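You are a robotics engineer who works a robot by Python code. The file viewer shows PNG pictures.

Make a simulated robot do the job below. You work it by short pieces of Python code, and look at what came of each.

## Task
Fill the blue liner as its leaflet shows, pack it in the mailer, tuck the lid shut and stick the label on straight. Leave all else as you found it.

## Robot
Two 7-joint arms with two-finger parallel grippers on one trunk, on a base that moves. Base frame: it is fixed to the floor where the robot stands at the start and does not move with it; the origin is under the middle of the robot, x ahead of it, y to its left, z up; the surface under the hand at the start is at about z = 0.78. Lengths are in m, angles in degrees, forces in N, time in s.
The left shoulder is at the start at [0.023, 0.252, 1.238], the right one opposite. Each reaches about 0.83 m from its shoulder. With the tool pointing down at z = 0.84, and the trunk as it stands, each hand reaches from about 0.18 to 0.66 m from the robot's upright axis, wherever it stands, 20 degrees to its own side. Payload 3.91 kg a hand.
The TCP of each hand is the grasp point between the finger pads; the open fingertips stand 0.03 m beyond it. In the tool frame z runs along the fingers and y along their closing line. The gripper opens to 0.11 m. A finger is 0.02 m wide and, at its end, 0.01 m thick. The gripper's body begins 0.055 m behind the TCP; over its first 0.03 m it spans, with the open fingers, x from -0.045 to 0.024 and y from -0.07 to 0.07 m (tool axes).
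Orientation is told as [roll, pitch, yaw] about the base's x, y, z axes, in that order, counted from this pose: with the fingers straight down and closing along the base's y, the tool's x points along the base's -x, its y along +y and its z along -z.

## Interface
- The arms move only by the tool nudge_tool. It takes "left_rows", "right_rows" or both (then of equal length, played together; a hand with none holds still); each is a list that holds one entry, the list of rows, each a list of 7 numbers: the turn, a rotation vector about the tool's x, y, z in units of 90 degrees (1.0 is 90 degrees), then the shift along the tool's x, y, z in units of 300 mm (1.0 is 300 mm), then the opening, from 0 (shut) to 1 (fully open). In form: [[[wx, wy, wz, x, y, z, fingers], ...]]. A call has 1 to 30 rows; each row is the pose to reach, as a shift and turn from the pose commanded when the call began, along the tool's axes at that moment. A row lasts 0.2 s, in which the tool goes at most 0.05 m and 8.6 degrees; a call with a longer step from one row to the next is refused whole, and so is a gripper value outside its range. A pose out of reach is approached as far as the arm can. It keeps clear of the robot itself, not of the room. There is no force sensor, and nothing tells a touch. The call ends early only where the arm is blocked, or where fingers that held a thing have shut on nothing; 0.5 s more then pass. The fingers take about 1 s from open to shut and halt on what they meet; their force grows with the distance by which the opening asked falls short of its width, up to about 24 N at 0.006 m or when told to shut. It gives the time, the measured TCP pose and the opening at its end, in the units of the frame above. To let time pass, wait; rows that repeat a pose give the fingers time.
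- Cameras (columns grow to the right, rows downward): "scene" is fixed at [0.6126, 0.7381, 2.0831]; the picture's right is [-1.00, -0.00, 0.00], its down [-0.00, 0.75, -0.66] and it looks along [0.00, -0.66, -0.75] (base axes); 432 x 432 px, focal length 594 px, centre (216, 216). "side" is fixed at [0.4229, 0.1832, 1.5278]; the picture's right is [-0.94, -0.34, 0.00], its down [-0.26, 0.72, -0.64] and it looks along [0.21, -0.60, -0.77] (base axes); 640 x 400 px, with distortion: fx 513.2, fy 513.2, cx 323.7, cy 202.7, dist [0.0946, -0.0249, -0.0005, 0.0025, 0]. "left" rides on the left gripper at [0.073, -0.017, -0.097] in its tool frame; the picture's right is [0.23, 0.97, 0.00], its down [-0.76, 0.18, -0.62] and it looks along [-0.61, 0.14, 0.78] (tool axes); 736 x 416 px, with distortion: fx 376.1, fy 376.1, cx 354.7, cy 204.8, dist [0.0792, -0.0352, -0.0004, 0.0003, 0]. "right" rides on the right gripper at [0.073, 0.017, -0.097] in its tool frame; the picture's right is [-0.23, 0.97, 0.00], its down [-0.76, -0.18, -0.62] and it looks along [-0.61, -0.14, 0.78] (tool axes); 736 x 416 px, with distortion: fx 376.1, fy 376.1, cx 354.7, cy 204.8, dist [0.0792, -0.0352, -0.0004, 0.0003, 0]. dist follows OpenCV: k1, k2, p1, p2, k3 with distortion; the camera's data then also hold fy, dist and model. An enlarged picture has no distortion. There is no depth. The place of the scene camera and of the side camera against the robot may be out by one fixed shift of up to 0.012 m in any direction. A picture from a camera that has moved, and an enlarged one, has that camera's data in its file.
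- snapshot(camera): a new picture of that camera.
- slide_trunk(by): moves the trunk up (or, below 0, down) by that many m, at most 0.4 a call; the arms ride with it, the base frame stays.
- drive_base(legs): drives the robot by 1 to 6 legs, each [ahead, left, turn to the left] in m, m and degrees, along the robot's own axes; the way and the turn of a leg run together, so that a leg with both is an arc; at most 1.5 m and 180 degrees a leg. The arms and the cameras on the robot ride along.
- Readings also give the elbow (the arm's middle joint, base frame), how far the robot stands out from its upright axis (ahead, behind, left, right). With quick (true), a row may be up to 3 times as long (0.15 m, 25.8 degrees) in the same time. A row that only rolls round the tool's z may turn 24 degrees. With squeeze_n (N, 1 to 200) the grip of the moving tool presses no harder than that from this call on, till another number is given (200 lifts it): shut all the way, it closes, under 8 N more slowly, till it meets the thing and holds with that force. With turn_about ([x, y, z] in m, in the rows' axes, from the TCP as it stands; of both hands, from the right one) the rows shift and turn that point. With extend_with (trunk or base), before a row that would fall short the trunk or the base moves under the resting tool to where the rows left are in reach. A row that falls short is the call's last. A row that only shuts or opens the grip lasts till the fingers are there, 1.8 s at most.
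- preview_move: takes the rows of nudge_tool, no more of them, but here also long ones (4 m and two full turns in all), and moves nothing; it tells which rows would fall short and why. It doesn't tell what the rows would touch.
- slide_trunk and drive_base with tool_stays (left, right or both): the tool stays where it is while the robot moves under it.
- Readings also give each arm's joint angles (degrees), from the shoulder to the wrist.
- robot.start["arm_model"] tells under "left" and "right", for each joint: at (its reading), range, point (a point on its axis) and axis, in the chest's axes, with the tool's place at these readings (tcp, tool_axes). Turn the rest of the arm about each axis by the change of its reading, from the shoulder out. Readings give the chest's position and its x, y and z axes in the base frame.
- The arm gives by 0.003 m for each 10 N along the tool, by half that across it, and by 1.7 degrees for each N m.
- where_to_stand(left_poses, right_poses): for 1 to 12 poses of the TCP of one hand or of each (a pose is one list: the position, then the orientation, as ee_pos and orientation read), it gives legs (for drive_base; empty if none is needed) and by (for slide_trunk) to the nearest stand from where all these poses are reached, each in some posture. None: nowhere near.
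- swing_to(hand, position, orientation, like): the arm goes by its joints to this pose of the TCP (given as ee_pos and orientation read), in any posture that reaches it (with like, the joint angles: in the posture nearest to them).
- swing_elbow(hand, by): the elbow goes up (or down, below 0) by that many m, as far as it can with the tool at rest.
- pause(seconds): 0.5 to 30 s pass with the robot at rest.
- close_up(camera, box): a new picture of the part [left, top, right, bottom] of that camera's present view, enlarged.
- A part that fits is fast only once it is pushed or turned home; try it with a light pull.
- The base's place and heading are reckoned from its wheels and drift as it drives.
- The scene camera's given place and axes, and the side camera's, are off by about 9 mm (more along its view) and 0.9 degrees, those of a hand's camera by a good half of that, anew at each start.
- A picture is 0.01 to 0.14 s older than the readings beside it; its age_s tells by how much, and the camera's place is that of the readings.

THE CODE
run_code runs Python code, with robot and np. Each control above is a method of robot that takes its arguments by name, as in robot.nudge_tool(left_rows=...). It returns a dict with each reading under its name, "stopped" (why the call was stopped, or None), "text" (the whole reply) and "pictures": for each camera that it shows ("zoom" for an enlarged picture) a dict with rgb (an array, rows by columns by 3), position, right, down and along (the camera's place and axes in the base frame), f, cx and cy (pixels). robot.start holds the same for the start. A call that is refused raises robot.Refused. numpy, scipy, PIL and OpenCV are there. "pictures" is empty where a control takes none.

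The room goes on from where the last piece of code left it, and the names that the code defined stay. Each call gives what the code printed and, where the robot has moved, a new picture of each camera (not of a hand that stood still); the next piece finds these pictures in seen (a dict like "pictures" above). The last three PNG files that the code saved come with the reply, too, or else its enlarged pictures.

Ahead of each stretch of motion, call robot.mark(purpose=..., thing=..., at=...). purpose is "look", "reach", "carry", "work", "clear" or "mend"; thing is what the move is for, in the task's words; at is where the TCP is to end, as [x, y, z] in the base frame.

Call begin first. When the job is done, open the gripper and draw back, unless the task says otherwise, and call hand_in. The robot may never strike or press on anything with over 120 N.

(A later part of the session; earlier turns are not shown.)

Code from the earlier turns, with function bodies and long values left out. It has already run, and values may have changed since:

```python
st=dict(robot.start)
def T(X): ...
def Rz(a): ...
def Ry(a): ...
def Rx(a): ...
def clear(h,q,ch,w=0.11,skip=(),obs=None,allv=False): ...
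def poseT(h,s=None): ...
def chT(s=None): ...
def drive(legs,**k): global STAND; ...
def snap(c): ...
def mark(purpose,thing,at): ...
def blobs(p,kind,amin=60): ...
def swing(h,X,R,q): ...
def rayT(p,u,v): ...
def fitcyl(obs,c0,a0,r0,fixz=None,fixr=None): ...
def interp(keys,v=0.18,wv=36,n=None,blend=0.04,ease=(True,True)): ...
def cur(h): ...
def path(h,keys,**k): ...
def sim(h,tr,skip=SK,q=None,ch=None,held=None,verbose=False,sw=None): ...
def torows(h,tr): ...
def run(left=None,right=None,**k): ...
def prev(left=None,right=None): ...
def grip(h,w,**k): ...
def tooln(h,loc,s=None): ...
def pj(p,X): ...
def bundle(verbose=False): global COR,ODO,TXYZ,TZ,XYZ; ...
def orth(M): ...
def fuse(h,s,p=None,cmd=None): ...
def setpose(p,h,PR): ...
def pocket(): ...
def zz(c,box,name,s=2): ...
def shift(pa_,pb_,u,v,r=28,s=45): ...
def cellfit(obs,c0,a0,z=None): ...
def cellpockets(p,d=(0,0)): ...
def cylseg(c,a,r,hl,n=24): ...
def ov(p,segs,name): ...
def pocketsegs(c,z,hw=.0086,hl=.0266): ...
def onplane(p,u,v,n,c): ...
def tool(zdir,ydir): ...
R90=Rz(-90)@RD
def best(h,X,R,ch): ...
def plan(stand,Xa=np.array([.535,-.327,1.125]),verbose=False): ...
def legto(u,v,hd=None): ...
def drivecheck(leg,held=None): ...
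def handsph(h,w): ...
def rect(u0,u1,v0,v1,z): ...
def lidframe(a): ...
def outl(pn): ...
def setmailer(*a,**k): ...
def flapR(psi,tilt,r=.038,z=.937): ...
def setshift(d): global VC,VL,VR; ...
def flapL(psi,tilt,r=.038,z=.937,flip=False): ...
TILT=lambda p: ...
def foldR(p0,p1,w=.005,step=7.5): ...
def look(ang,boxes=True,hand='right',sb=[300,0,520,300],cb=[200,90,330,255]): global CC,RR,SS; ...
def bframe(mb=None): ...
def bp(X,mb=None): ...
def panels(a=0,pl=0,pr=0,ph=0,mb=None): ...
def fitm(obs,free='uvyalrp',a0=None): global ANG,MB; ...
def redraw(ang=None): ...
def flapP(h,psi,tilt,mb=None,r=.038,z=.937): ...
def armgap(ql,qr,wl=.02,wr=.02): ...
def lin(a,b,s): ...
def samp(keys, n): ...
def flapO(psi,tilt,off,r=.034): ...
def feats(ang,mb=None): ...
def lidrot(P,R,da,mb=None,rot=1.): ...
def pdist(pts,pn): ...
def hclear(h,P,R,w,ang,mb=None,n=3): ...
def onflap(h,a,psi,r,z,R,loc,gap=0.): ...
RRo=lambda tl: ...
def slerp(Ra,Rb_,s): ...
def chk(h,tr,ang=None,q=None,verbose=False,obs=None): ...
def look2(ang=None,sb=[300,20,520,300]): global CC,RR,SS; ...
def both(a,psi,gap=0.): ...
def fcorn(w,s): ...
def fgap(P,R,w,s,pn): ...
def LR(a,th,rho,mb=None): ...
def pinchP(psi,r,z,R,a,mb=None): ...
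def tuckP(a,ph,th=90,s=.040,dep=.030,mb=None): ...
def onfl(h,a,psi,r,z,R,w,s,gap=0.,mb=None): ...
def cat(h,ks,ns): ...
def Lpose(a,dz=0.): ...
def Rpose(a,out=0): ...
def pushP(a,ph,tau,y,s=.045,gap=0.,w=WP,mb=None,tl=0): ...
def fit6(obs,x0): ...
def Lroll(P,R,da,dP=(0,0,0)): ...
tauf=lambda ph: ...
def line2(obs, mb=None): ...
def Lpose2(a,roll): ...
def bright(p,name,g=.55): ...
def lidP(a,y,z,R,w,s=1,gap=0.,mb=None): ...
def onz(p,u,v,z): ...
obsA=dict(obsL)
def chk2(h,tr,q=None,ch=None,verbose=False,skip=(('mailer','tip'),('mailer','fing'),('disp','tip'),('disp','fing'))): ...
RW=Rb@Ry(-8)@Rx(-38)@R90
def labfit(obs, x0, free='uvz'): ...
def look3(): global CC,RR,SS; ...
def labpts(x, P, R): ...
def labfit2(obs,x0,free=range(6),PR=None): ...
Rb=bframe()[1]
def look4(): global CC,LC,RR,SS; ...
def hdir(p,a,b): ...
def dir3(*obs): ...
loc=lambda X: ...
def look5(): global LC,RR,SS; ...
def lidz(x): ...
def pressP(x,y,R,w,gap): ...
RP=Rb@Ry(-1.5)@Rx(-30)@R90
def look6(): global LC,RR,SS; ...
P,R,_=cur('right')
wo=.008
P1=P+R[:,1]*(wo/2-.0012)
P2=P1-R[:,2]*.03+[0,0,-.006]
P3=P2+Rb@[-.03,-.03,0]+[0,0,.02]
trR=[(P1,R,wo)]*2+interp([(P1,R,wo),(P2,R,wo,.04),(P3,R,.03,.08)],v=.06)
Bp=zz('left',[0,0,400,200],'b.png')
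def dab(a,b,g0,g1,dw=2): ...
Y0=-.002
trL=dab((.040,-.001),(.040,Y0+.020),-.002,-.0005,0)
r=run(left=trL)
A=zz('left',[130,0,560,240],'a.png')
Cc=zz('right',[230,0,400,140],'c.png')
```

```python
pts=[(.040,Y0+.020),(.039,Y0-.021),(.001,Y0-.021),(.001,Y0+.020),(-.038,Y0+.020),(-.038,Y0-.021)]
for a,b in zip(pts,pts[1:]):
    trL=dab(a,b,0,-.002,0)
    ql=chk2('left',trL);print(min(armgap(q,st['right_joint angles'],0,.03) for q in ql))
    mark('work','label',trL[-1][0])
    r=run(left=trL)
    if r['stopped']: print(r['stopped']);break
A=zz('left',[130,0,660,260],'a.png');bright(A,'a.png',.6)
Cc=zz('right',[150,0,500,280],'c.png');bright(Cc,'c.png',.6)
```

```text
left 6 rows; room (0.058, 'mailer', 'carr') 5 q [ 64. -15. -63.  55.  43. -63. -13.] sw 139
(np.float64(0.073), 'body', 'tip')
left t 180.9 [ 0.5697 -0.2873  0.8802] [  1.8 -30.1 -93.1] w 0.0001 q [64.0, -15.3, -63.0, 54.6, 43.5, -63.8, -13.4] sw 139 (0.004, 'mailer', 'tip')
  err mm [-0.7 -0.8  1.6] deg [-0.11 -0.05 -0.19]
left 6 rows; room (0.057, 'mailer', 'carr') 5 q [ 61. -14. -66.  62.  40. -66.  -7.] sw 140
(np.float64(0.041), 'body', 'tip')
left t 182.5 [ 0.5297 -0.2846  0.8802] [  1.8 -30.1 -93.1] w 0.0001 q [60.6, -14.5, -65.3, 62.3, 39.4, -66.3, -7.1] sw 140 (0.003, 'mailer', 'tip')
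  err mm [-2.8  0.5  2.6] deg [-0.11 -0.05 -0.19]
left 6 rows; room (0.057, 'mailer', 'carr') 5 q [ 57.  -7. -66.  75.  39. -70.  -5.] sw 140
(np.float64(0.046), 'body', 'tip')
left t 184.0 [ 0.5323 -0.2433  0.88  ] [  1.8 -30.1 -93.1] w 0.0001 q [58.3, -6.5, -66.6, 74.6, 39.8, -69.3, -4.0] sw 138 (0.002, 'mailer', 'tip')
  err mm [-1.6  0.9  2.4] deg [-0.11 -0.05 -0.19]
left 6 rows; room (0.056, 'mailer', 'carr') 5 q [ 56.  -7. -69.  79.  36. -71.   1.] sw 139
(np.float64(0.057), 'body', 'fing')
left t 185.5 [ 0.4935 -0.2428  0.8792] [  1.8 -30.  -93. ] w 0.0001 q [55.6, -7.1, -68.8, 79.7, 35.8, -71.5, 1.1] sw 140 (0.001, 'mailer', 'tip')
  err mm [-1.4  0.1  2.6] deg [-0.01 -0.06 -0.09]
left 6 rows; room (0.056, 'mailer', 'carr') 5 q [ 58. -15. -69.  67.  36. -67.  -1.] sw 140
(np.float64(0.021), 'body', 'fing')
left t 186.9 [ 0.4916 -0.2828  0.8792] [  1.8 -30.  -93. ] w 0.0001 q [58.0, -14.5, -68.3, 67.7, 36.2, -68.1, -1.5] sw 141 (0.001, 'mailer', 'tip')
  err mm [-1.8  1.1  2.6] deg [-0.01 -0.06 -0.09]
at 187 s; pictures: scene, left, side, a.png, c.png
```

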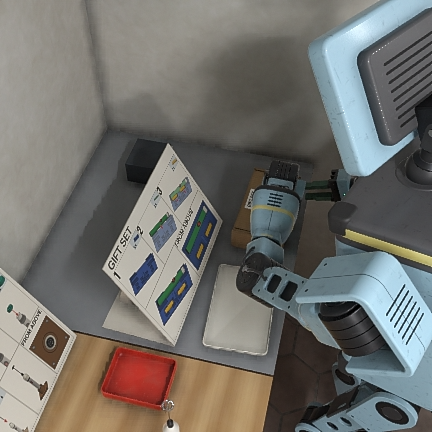

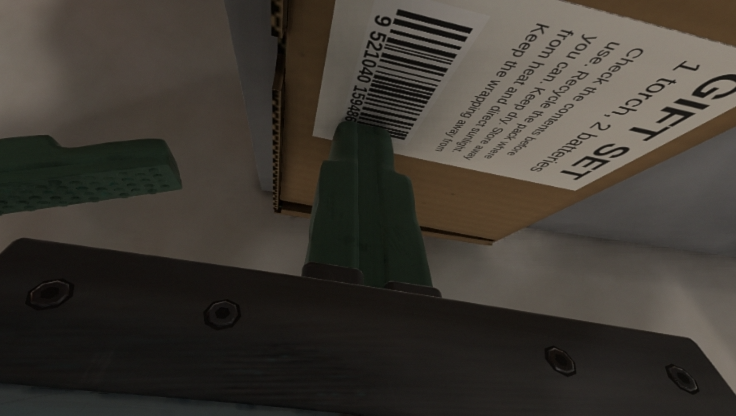

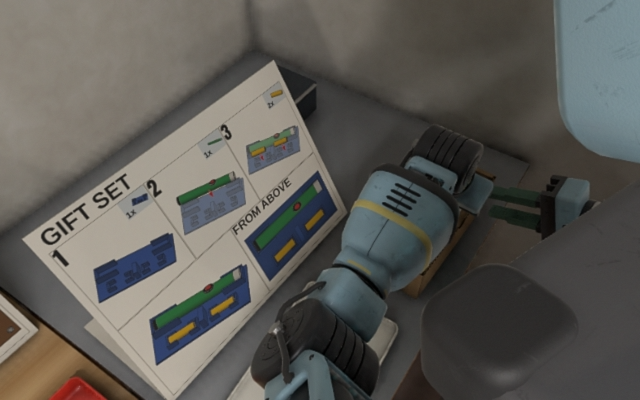

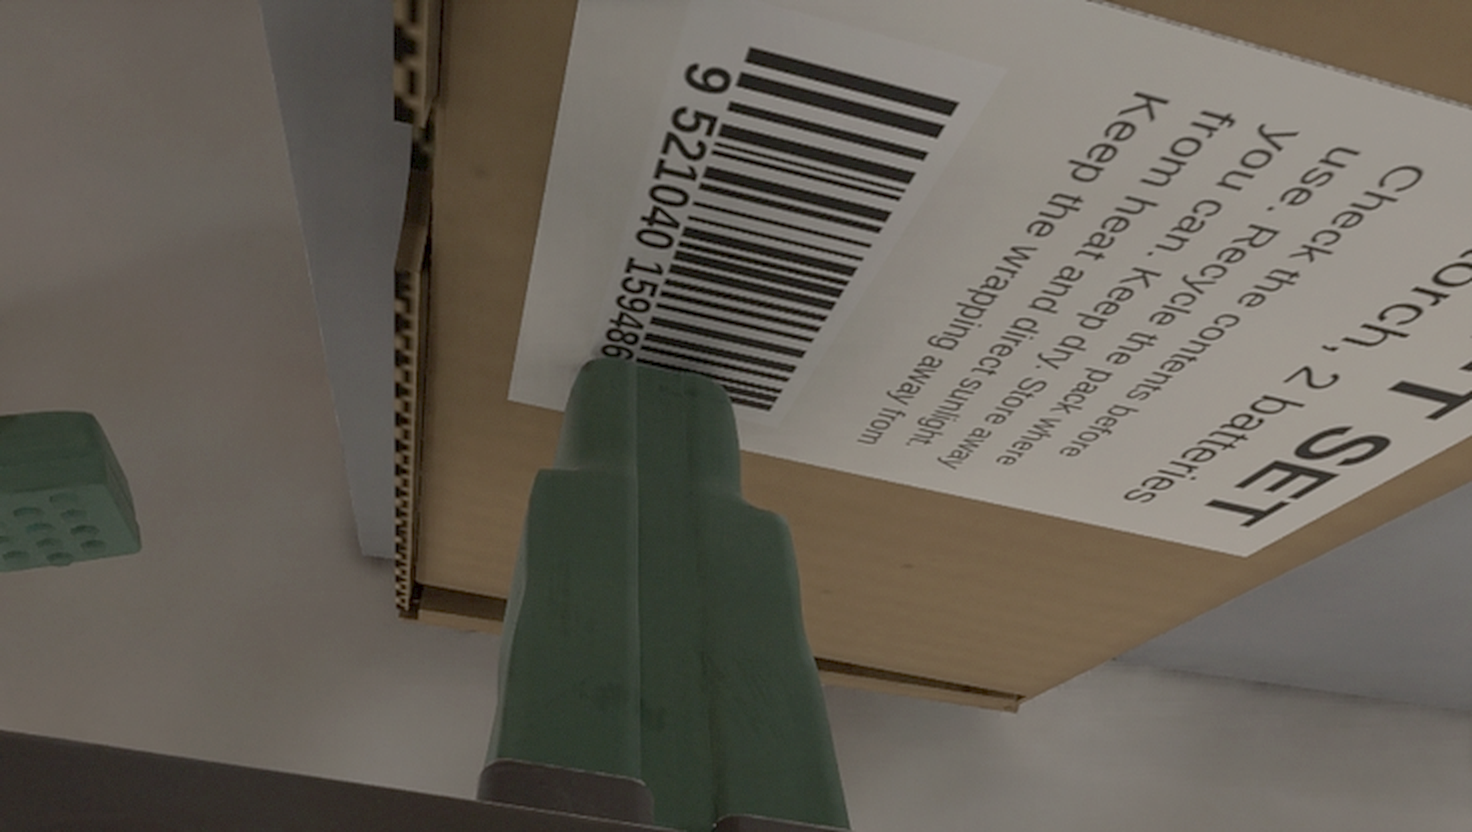

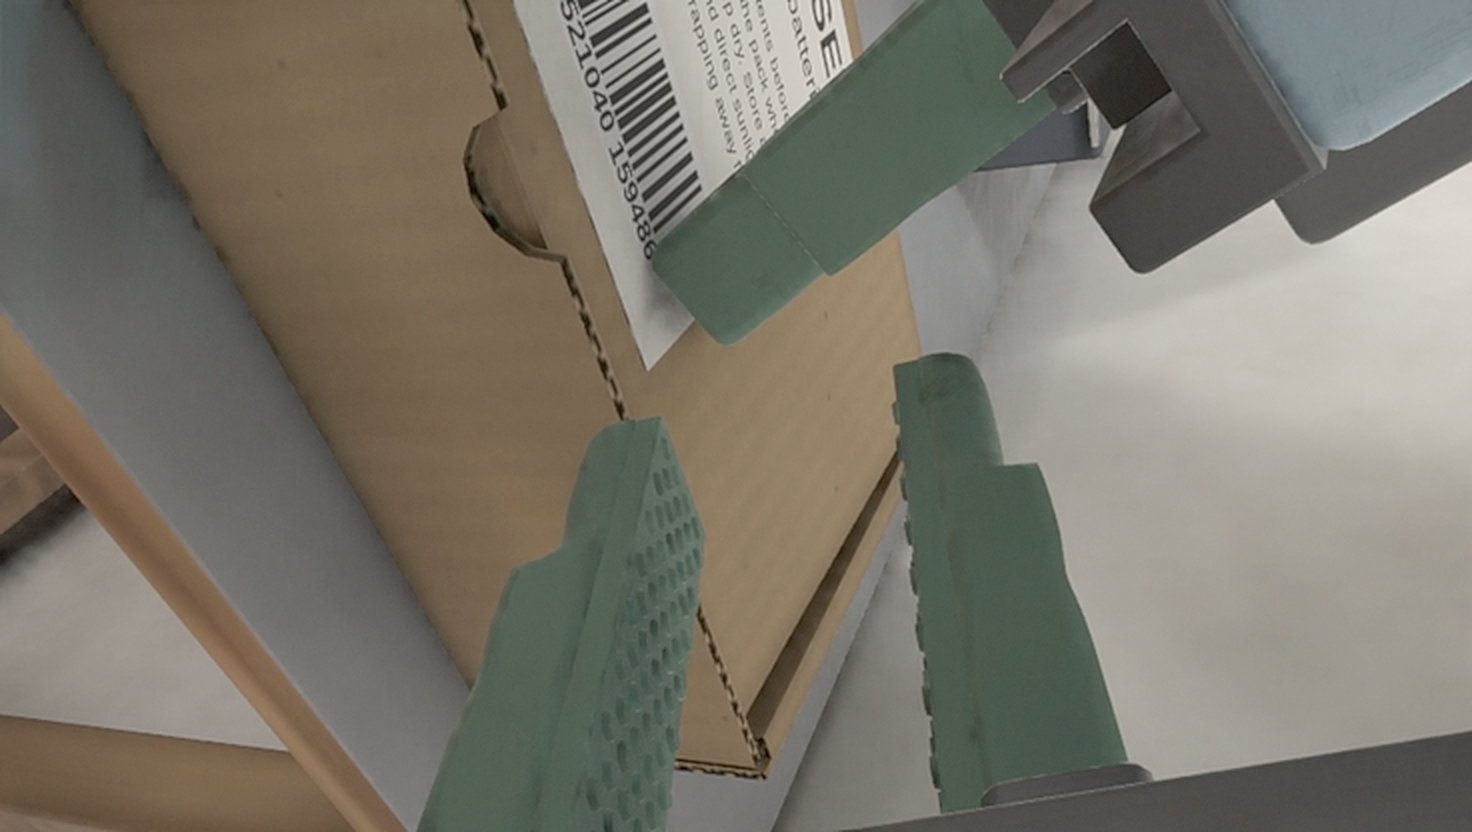

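```python
PL,RL_,_=cur('left')
for tgt in [(.47,-.05,1.04),(.45,-.02,1.06),(.44,0.,1.08)]:
    trL=path('left',[(PL+[0,.004,.03],RL_,0.,.08),(np.array(tgt),Rb@Ry(-8)@Rx(-40)@R90,.08)],v=.18)
    ql=chk2('left',trL)
P,R,w=cur('right')
trR=[(P,R,w)]*3+path('right',[(P+[-.025,-.03,.045],R,.08)],v=.06)
qr=chk2('right',trR)
n=max(len(ql),len(qr));print(len(ql),len(qr),[armgap(ql[min(i,len(ql)-1)],qr[min(i,len(qr)-1)],trL[min(i,len(ql)-1)][2],trR[min(i,len(qr)-1)][2])[0] for i in range(n)])
pad=lambda t:t+[t[-1]]*(n-len(t))
prev(left=pad(trL),right=pad(trR))
```

```text
left 12 rows; room (0.036, 'tall', 'elb') 11 q [ 53.  20. -58. 138.  40. -93.  14.] sw 136
11 [ 0.451 -0.024  1.058] [ 53.  20. -57. 144.  42. -98.  18.] 136 (0.033, 'tall', 'elb') 0.0219
12 [ 0.45 -0.02  1.06] [ 53.  21. -56. 144.  42. -98.  18.] 136 (0.031, 'tall', 'elb') 0.0383
left 13 rows; room (0.031, 'tall', 'elb') 12 q [ 53.  21. -56. 144.  42. -98.  18.] sw 136
11 [ 0.445 -0.026  1.064] [  54.   18.  -56.  144.   43. -101.   19.] 137 (0.046, 'tall', 'elb') 0.023
12 [ 0.441 -0.004  1.078] [  54.   20.  -54.  144.   45. -103.   20.] 136 (0.034, 'tall', 'elb') 0.1117
13 [0.44 0.   1.08] [  54.   20.  -53.  144.   46. -103.   21.] 136 (0.031, 'tall', 'elb') 0.1281
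left 14 rows; room (0.031, 'tall', 'elb') 13 q [  54.   20.  -53.  144.   46. -103.   21.] sw 136
right 10 rows; room (0.087, 'table', 'tip') 0 q [ -26.   24.   14.  138. -134.   31. -109.] sw 131
14 10 [np.float64(0.022), np.float64(0.031), np.float64(0.033), np.float64(0.034), np.float64(0.052), np.float64(0.08), np.float64(0.112), np.float64(0.134), np.float64(0.145), np.float64(0.158), np.float64(0.175), np.float64(0.195), np.float64(0.213), np.float64(0.217)]
left hand would fall short: row 12, 13, 14 (row 12: joint 4 at its end (1 is at the shoulder); short by 0.009 m and 0.0 degrees; no clear posture reaches the last pose from here; it does with the base 0.0 m ahead and 0.1 to the left; it does with the tool turned by [13.0, 4.0, -5.0] degrees about the base axes; with extend_with the robot looks for a place from which the rows are in reach)
at 187 s; pictures: scene, side
```

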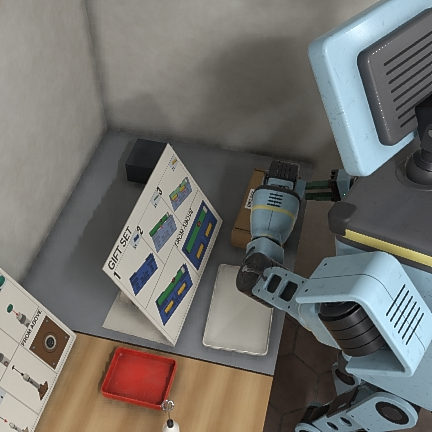

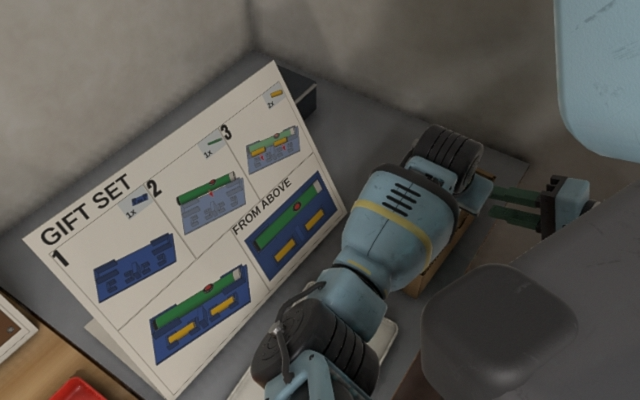

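```python
trL=path('left',[(PL+[.004,.004,.03],RL_,0.,.08),(np.array([.57,-.125,1.02]),RW,.08)],v=.16)
ql=chk2('left',trL)
trR=[(P,R,w)]*3+path('right',[(P+[-.02,-.03,.04],R,.08)],v=.06)
qr=chk2('right',trR)
n=max(len(ql),len(qr));g=[armgap(ql[min(i,len(ql)-1)],qr[min(i,len(qr)-1)],trL[min(i,len(ql)-1)][2],trR[min(i,len(qr)-1)][2])[0] for i in range(n)];print(min(g))
room=min(clear('left',q,chT(),t[2],(('mailer','tip'),('mailer','fing')),obs=obsA)[0] for q,t in zip(ql,trL));print(room)
if min(g)>.015 and room>.025:
    mark('clear','mailer',trL[-1][0])
    r=run(left=trL,right=trR);print(r['stopped'])
    LC=zz('left',[130,0,430,170],'d.png');bright(LC,'d.png',.7)
    SS=zz('side',[340,130,520,310],'a.png');bright(SS,'a.png',.7)
    SC=zz('scene',[215,160,325,270],'c.png');bright(SC,'c.png',.7)
```

```text
left 11 rows; room (0.058, 'mailer', 'carr') 0 q [ 60.  14. -56. 112.  45. -83.  -0.] sw 135
right 10 rows; room (0.087, 'table', 'tip') 0 q [ -25.   24.   13.  136. -134.   31. -109.] sw 132
0.022
0.058
left t 189.7 [ 0.5681 -0.1252  1.0209] [  9.9 -37.5 -98.1] w 0.0808 q [60.5, 14.3, -56.1, 112.4, 45.4, -82.6, 0.5] sw 134 (0.062, 'tall', 'up')
right t 189.7 [ 0.3902 -0.3233  0.9401] [ 70.2  -0.3 -92.5] w 0.0794 q [-25.6, 24.7, 13.2, 136.4, -133.9, 30.2, -109.6] sw 131 (0.069, 'mailer', 'tip')
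  err mm [-1.9 -0.2  0.9] deg [ 0.09  0.16 -0.01]
  err mm [-0.4 -1.7 -0.2] deg [-0.31 -0.19  0.31]
None
at 190 s; pictures: scene, right, left, side, d.png, a.png, c.png
```

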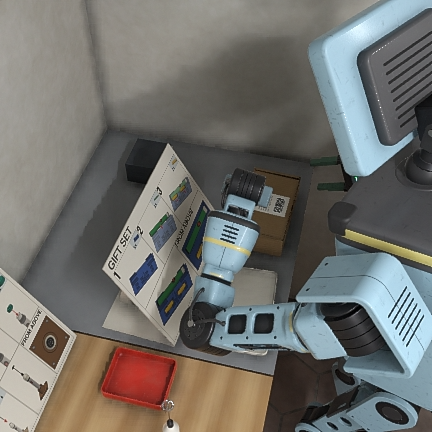

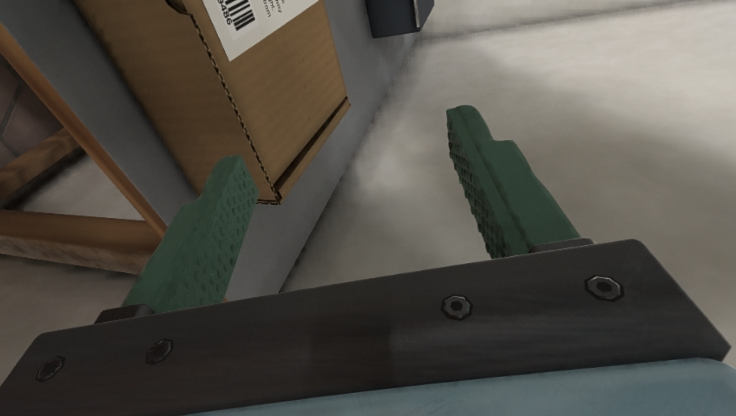

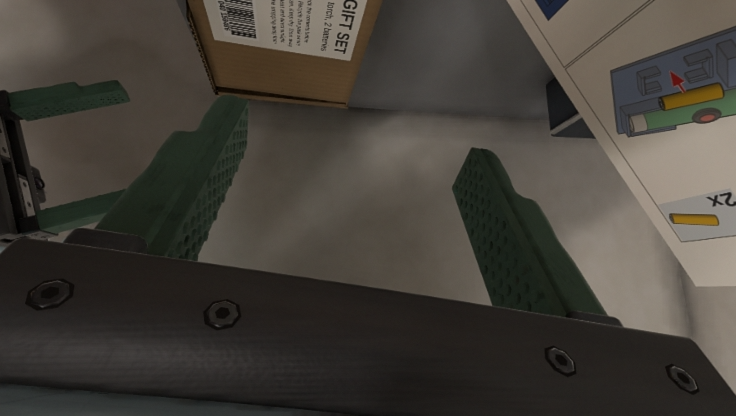

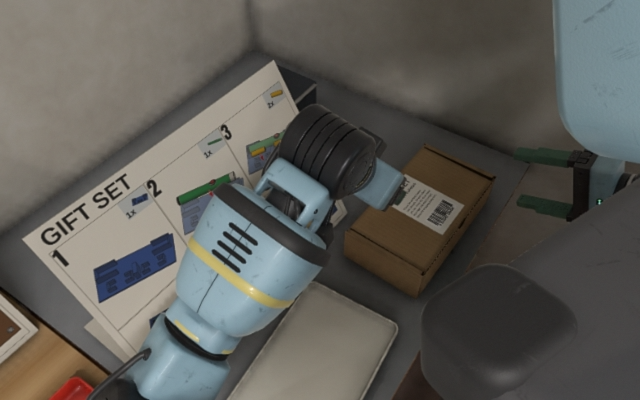

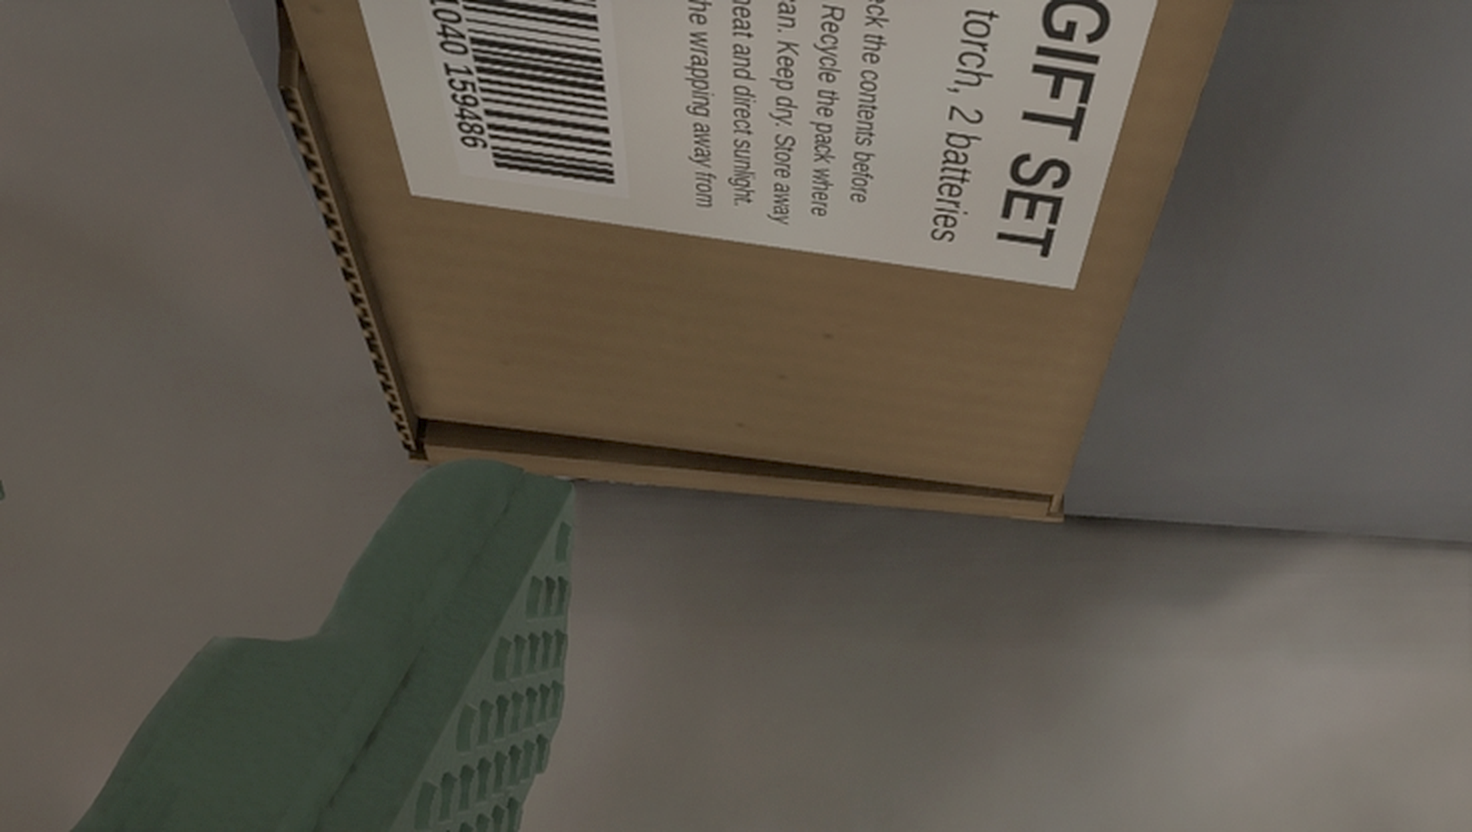

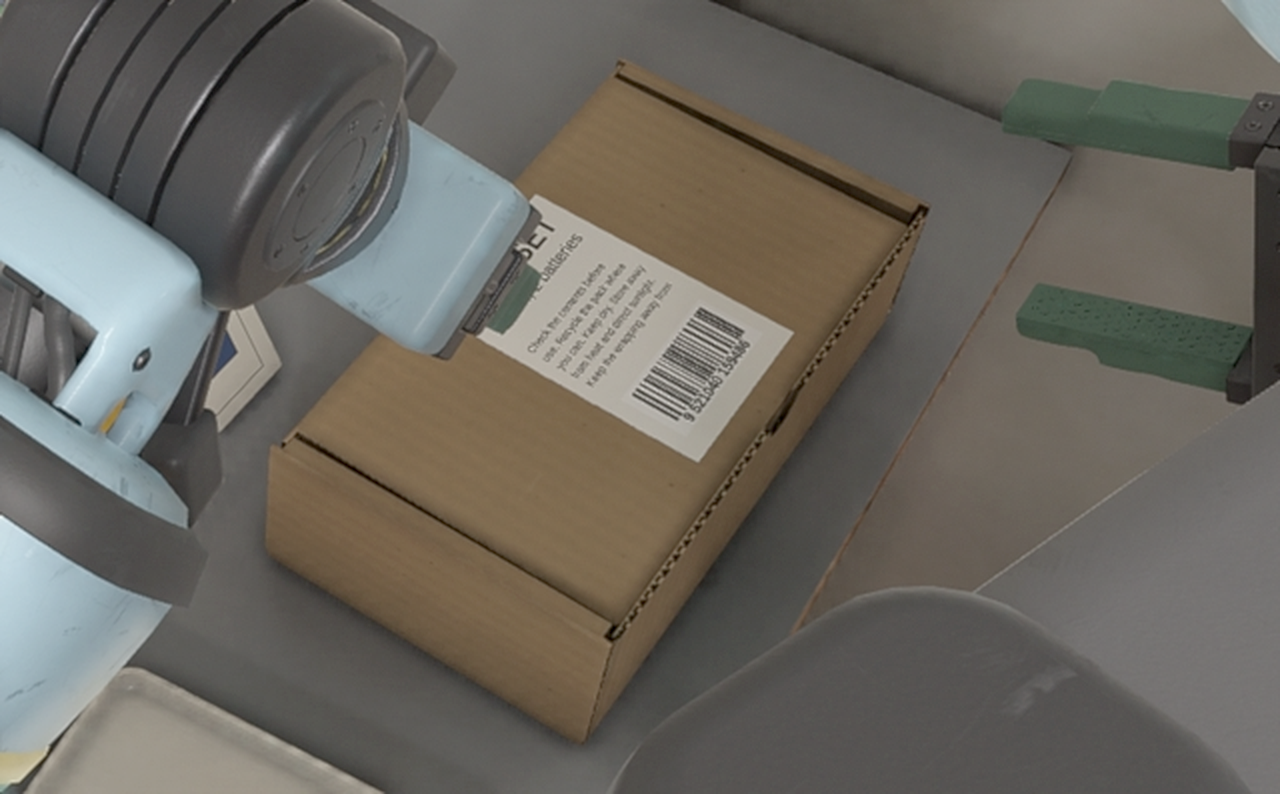

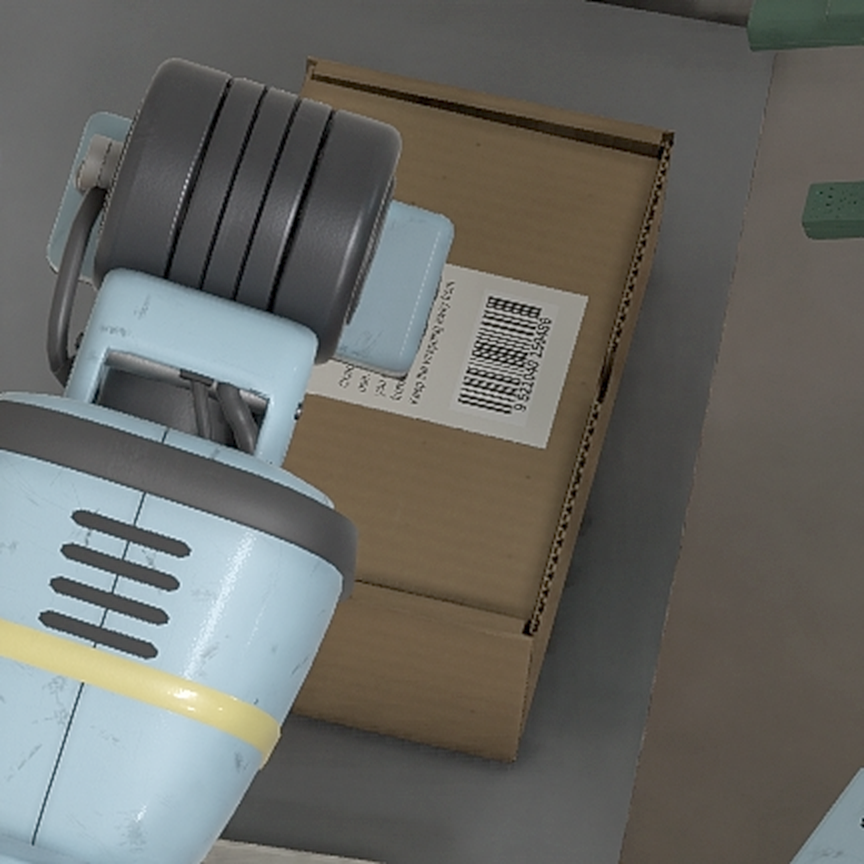

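```python
print('left cam: label far',hdir(LC,(1157,0),(1074,289)),'hinge',hdir(LC,(1234,0),(1064,505)),'| label near',hdir(LC,(358,0),(411,194)),'lid front',hdir(LC,(283,0),(421,415)))
def udir(p,a,b):
    d=onz(p,*b,.85)-onz(p,*a,.85);d*=np.sign(d[0]);return round(np.degrees(np.arctan2(d[1],d[0])),2)
print('long edge',udir(LC,(411,194),(1074,289)),'lid side',udir(LC,(423,418),(1052,494)))
print('side cam: label near',hdir(SS,(794,333),(698,461)),'rim',hdir(SS,(924,209),(614,636)))
from PIL import Image
s0=robot.start['pictures']['scene']['rgb'];s1=robot.snapshot(camera='scene')['pictures']['scene']['rgb']
Image.fromarray(np.hstack([s0,s1]).astype(np.uint8)).resize((1728,864),Image.LANCZOS).save('a.png')
t0=robot.start['pictures']['side']['rgb'];t1=robot.snapshot(camera='side')['pictures']['side']['rgb']
Image.fromarray(np.hstack([t0,t1]).astype(np.uint8)).resize((1920,600),Image.LANCZOS).save('b.png')
```

```text
left cam: label far -2.34 hinge -2.15 | label near -2.4 lid front -2.13
long edge -5.42 lid side -5.75
side cam: label near -2.65 rim -2.39
at 190 s; pictures: a.png, b.png
```

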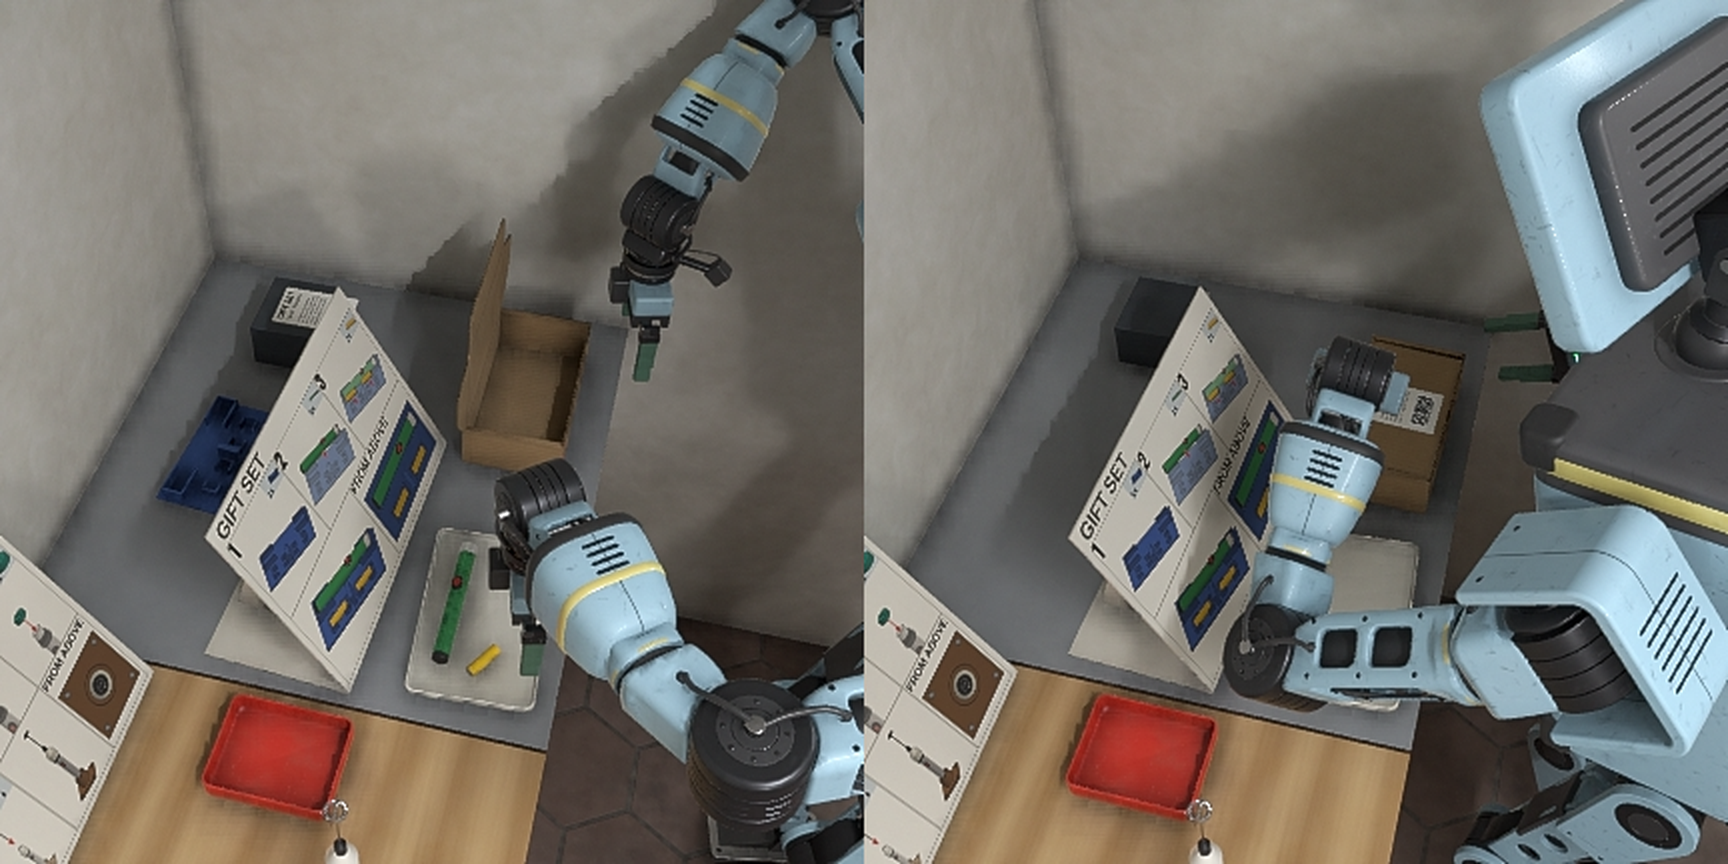

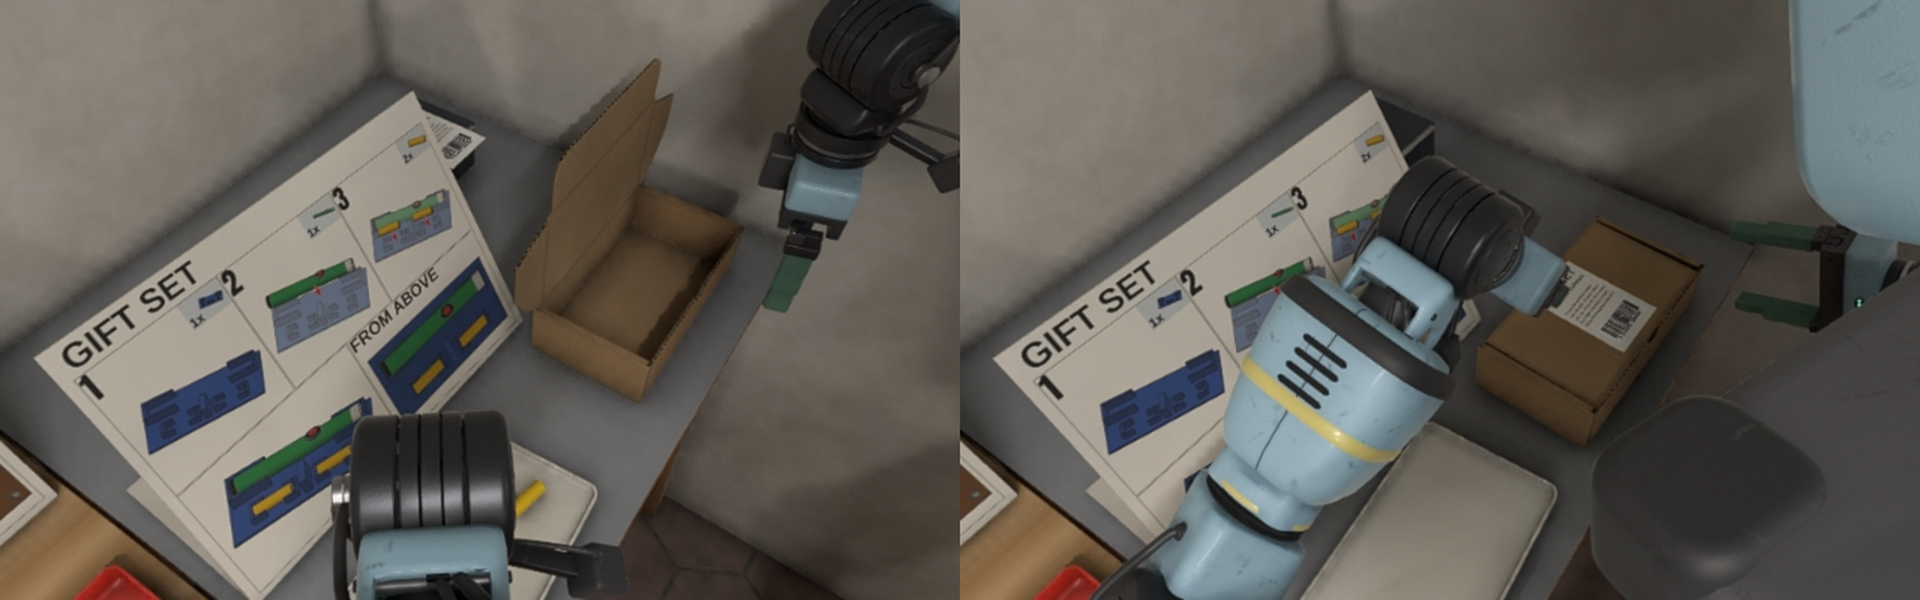

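```python
import cv2
p0=robot.start['pictures']['side']
K=np.array([[513.2,0,323.7],[0,513.2,202.7],[0,0,1]]);D=np.array([0.0946,-0.0249,-0.0005,0.0025,0])
def sp(u,v,z):
    x,y=cv2.undistortPoints(np.array([[[u,v]]],float),K,D)[0,0]
    d=x*np.array(p0['right'])+y*np.array(p0['down'])+np.array(p0['along']);o=np.array(p0['position'])
    return T(o+d*(z-o[2])/d[2])
im=np.hstack([t0[110:310,330:520],t1[110:310,330:520]]).astype(float)/255
Image.fromarray((im**.7*255).astype(np.uint8)).resize((1520,800),Image.LANCZOS).save('a.png')
for nm,a,b,z in[('front-left foot',(641,402),(625,446),.78),('front-right top',(742,228),(743,266),.85),('back-left foot',(532,346),(517,382),.78)]:
    A=sp(a[0]/1.5,a[1]/1.5,z);B_=sp(b[0]/1.5,b[1]/1.5,z);print(nm,np.round(A,3),np.round(B_,3),np.round(B_-A,3),round(np.linalg.norm(B_-A),3))
```

```text
front-left foot [ 0.485 -0.212  0.78 ] [ 0.474 -0.151  0.78 ] [-0.011  0.061  0.   ] 0.062
front-right top [ 0.486 -0.462  0.85 ] [ 0.46  -0.403  0.85 ] [-0.026  0.059  0.   ] 0.064
back-left foot [ 0.629 -0.21   0.78 ] [ 0.616 -0.156  0.78 ] [-0.013  0.054  0.   ] 0.056
at 190 s; pictures: a.png
```

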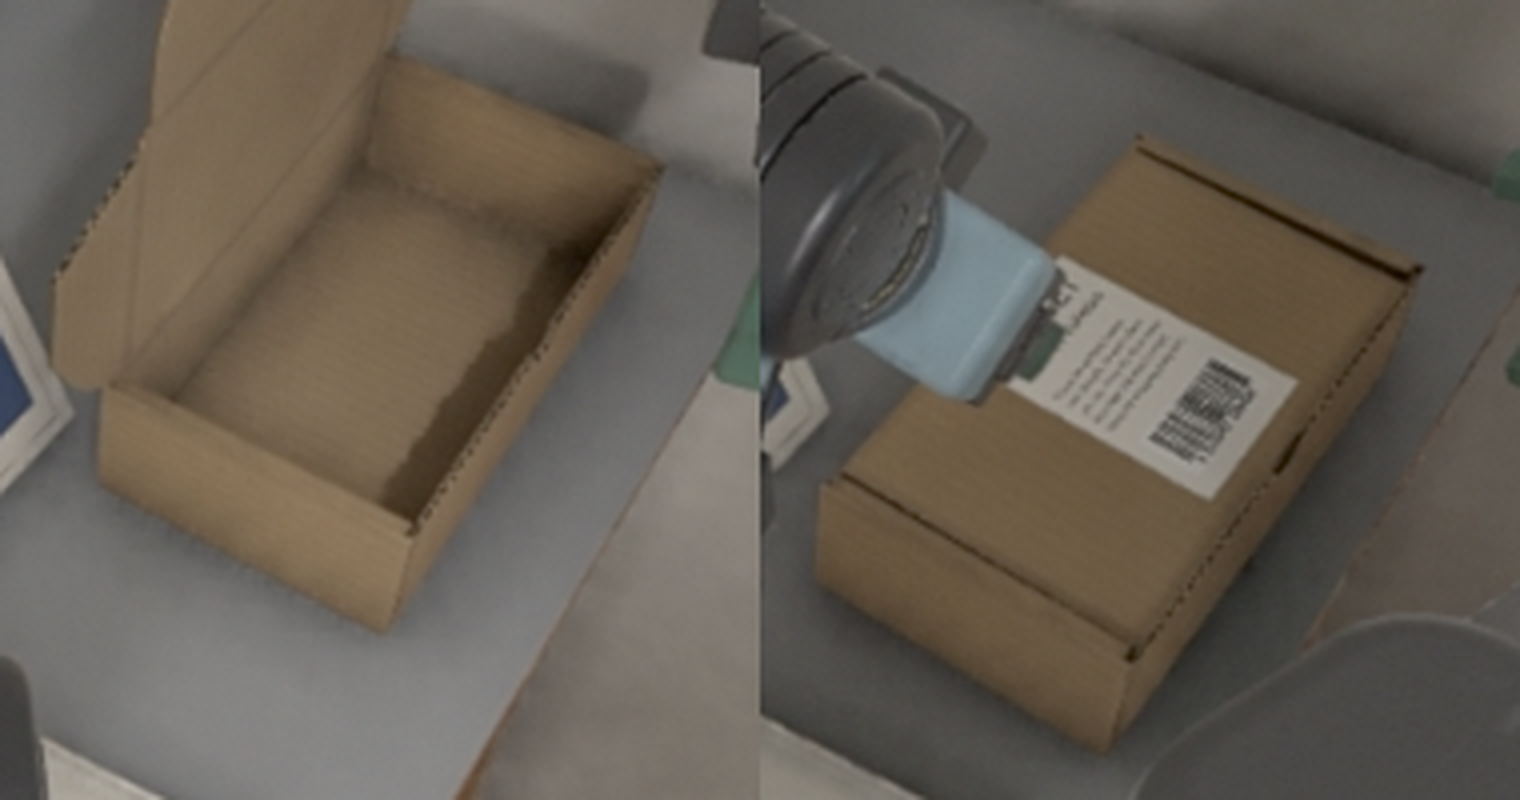

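```python
print([ (k,v) for k,v in (obsA.items() if isinstance(obsA,dict) else []) if k=='mailer'], type(obsA))
print('left wall from side cam',loc(onz(SS,272,445,.8505)),loc(onz(SS,612,642,.8505)),'right',loc(onz(SS,620,60,.8505)),loc(onz(SS,928,207,.8505)))
Ra=Rb@Rx(-30)@R90;Rz0=Rz(0.5)@Rx(-30)@R90
Pa=bp([0,.168,0]);Pa[2]=.843
trA=path('left',[(Pa+[.003,.003,.06],Ra,.08),(Pa,Ra,.08,.1)],v=.16)
qa=chk2('left',trA,verbose=True,skip=())
Pb=np.array([.543,-.172,.843])
trB=interp([(Pa,Ra,.08),(Pb,Rz0,.08)],v=.045)
qb=chk2('left',trB,q=qa[-1])
print(np.round(Pa,4));prev(left=trA+trB)
```

```text
[('mailer', (array([ 0.533 , -0.27  ,  0.8145]), array([0.0715, 0.1275, 0.0355]), array([[ 0.9994,  0.0349,  0.    ],
       [-0.0349,  0.9994, -0.    ],
       [-0.    ,  0.    ,  1.    ]])))] <class 'dict'>
left wall from side cam [0.0709 0.1263 0.8505] [-0.0692  0.1264  0.8505] right [ 0.068  -0.1251  0.8505] [-0.0711 -0.1236  0.8505]
0 [ 0.569 -0.124  1.015] [ 60.  15. -56. 112.  45. -82.   0.] 134 (0.061, 'tall', 'up') 0
1 [ 0.563 -0.118  0.991] [ 58.  15. -57. 112.  45. -82.   0.] 134 (0.058, 'tall', 'up') 0
2 [ 0.556 -0.111  0.96 ] [ 55.  16. -59. 111.  45. -81.   0.] 134 (0.056, 'tall', 'up') 0
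3 [ 0.548 -0.105  0.931] [ 53.  17. -60. 109.  44. -80.  -0.] 134 (0.055, 'tall', 'elb') 0
4 [ 0.542 -0.099  0.903] [ 51.  17. -61. 107.  44. -78.  -1.] 134 (0.038, 'mailer', 'tip') 0
5 [ 0.541 -0.099  0.882] [ 50.  17. -62. 105.  43. -76.  -2.] 135 (0.025, 'mailer', 'tip') 0
6 [ 0.54  -0.1    0.862] [ 48.  17. -63. 103.  42. -73.  -3.] 135 (0.021, 'mailer', 'tip') 0
7 [ 0.539 -0.101  0.846] [ 47.  17. -64. 101.  41. -71.  -4.] 135 (0.02, 'mailer', 'tip') 0
8 [ 0.539 -0.101  0.843] [ 47.  17. -64. 101.  41. -70.  -4.] 135 (0.02, 'mailer', 'tip') 0
left 9 rows; room (0.02, 'mailer', 'tip') 7 q [ 47.  17. -64. 101.  41. -70.  -4.] sw 135
left 10 rows; room (0.021, 'tray', 'tip') 0 q [ 51.   5. -65.  87.  38. -69.  -3.] sw 139
[ 0.5387 -0.1011  0.843 ]
every row is in reach
at 190 s; pictures: scene, side
```

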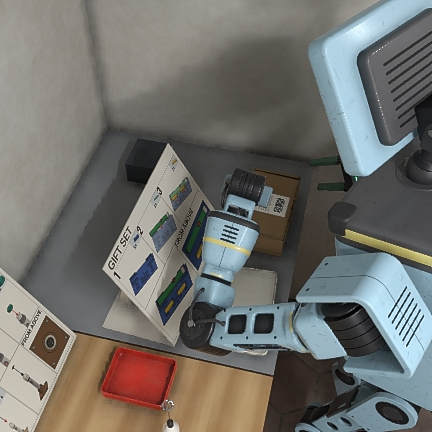

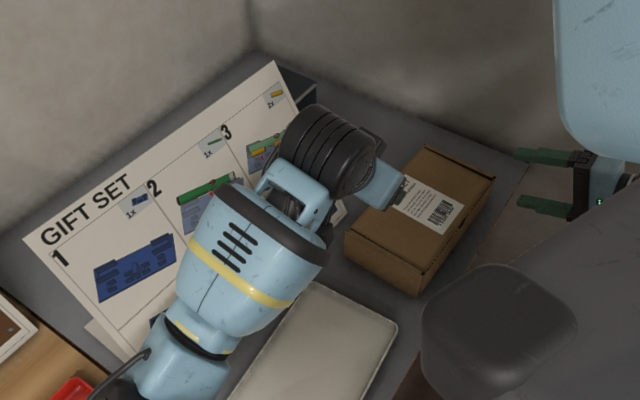

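```python
tr=path('left',[(Pa+[.003,.001,.06],Ra,.08),(Pa+[0,-.004,.004],Ra,.08,.1),(Pa+[0,-.012,0],Ra,.08,.05),(Pb,Rz0,.08,.045)],v=.16)
chk2('left',tr)
mark('mend','mailer',Pb)
r=run(left=tr);print(r['stopped'])
if not r['stopped']:
    tr=path('left',[(Pb+[0,.018,.022],Rz0,.08,.08),(Pb+[.005,.035,.09],Rz0,.08),(np.array([.56,-.125,1.01]),RW,.08)],v=.16)
    chk2('left',tr)
    mark('clear','mailer',tr[-1][0])
    r=run(left=tr);print(r['stopped'])
LC=zz('left',[130,0,430,170],'d.png');bright(LC,'d.png',.7)
SS=zz('side',[340,110,520,290],'a.png');bright(SS,'a.png',.7)
t1=robot.snapshot(camera='side')['pictures']['side']['rgb']
im=np.hstack([t0[110:310,330:520],t1[110:310,330:520]]).astype(float)/255
Image.fromarray((im**.7*255).astype(np.uint8)).resize((1520,800),Image.LANCZOS).save('b.png')
```

```text
left 17 rows; room (0.022, 'mailer', 'carr') 14 q [ 51.   5. -65.  87.  38. -69.  -3.] sw 139
left t 193.3 [ 0.5427 -0.1711  0.8439] [ -0.1 -29.9 -89.7] w 0.0808 q [50.7, 4.9, -64.7, 86.9, 38.1, -69.4, -3.3] sw 139 (-0.035, 'mailer', 'tip')
  err mm [-0.3  0.9  0.9] deg [ 0.1   0.09 -0.24]
None
left 9 rows; room (0.024, 'mailer', 'carr') 0 q [ 58.  14. -56. 113.  43. -83.   1.] sw 135
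left t 195.6 [ 0.56   -0.1252  1.0096] [  9.7 -37.5 -98.1] w 0.0808 q [58.1, 13.7, -56.2, 113.1, 43.2, -82.8, 0.4] sw 136 (0.065, 'tall', 'up')
  err mm [ 0.  -0.2 -0.4] deg [ 0.11  0.31 -0.13]
None
at 196 s; pictures: scene, left, side, d.png, a.png, b.png
```

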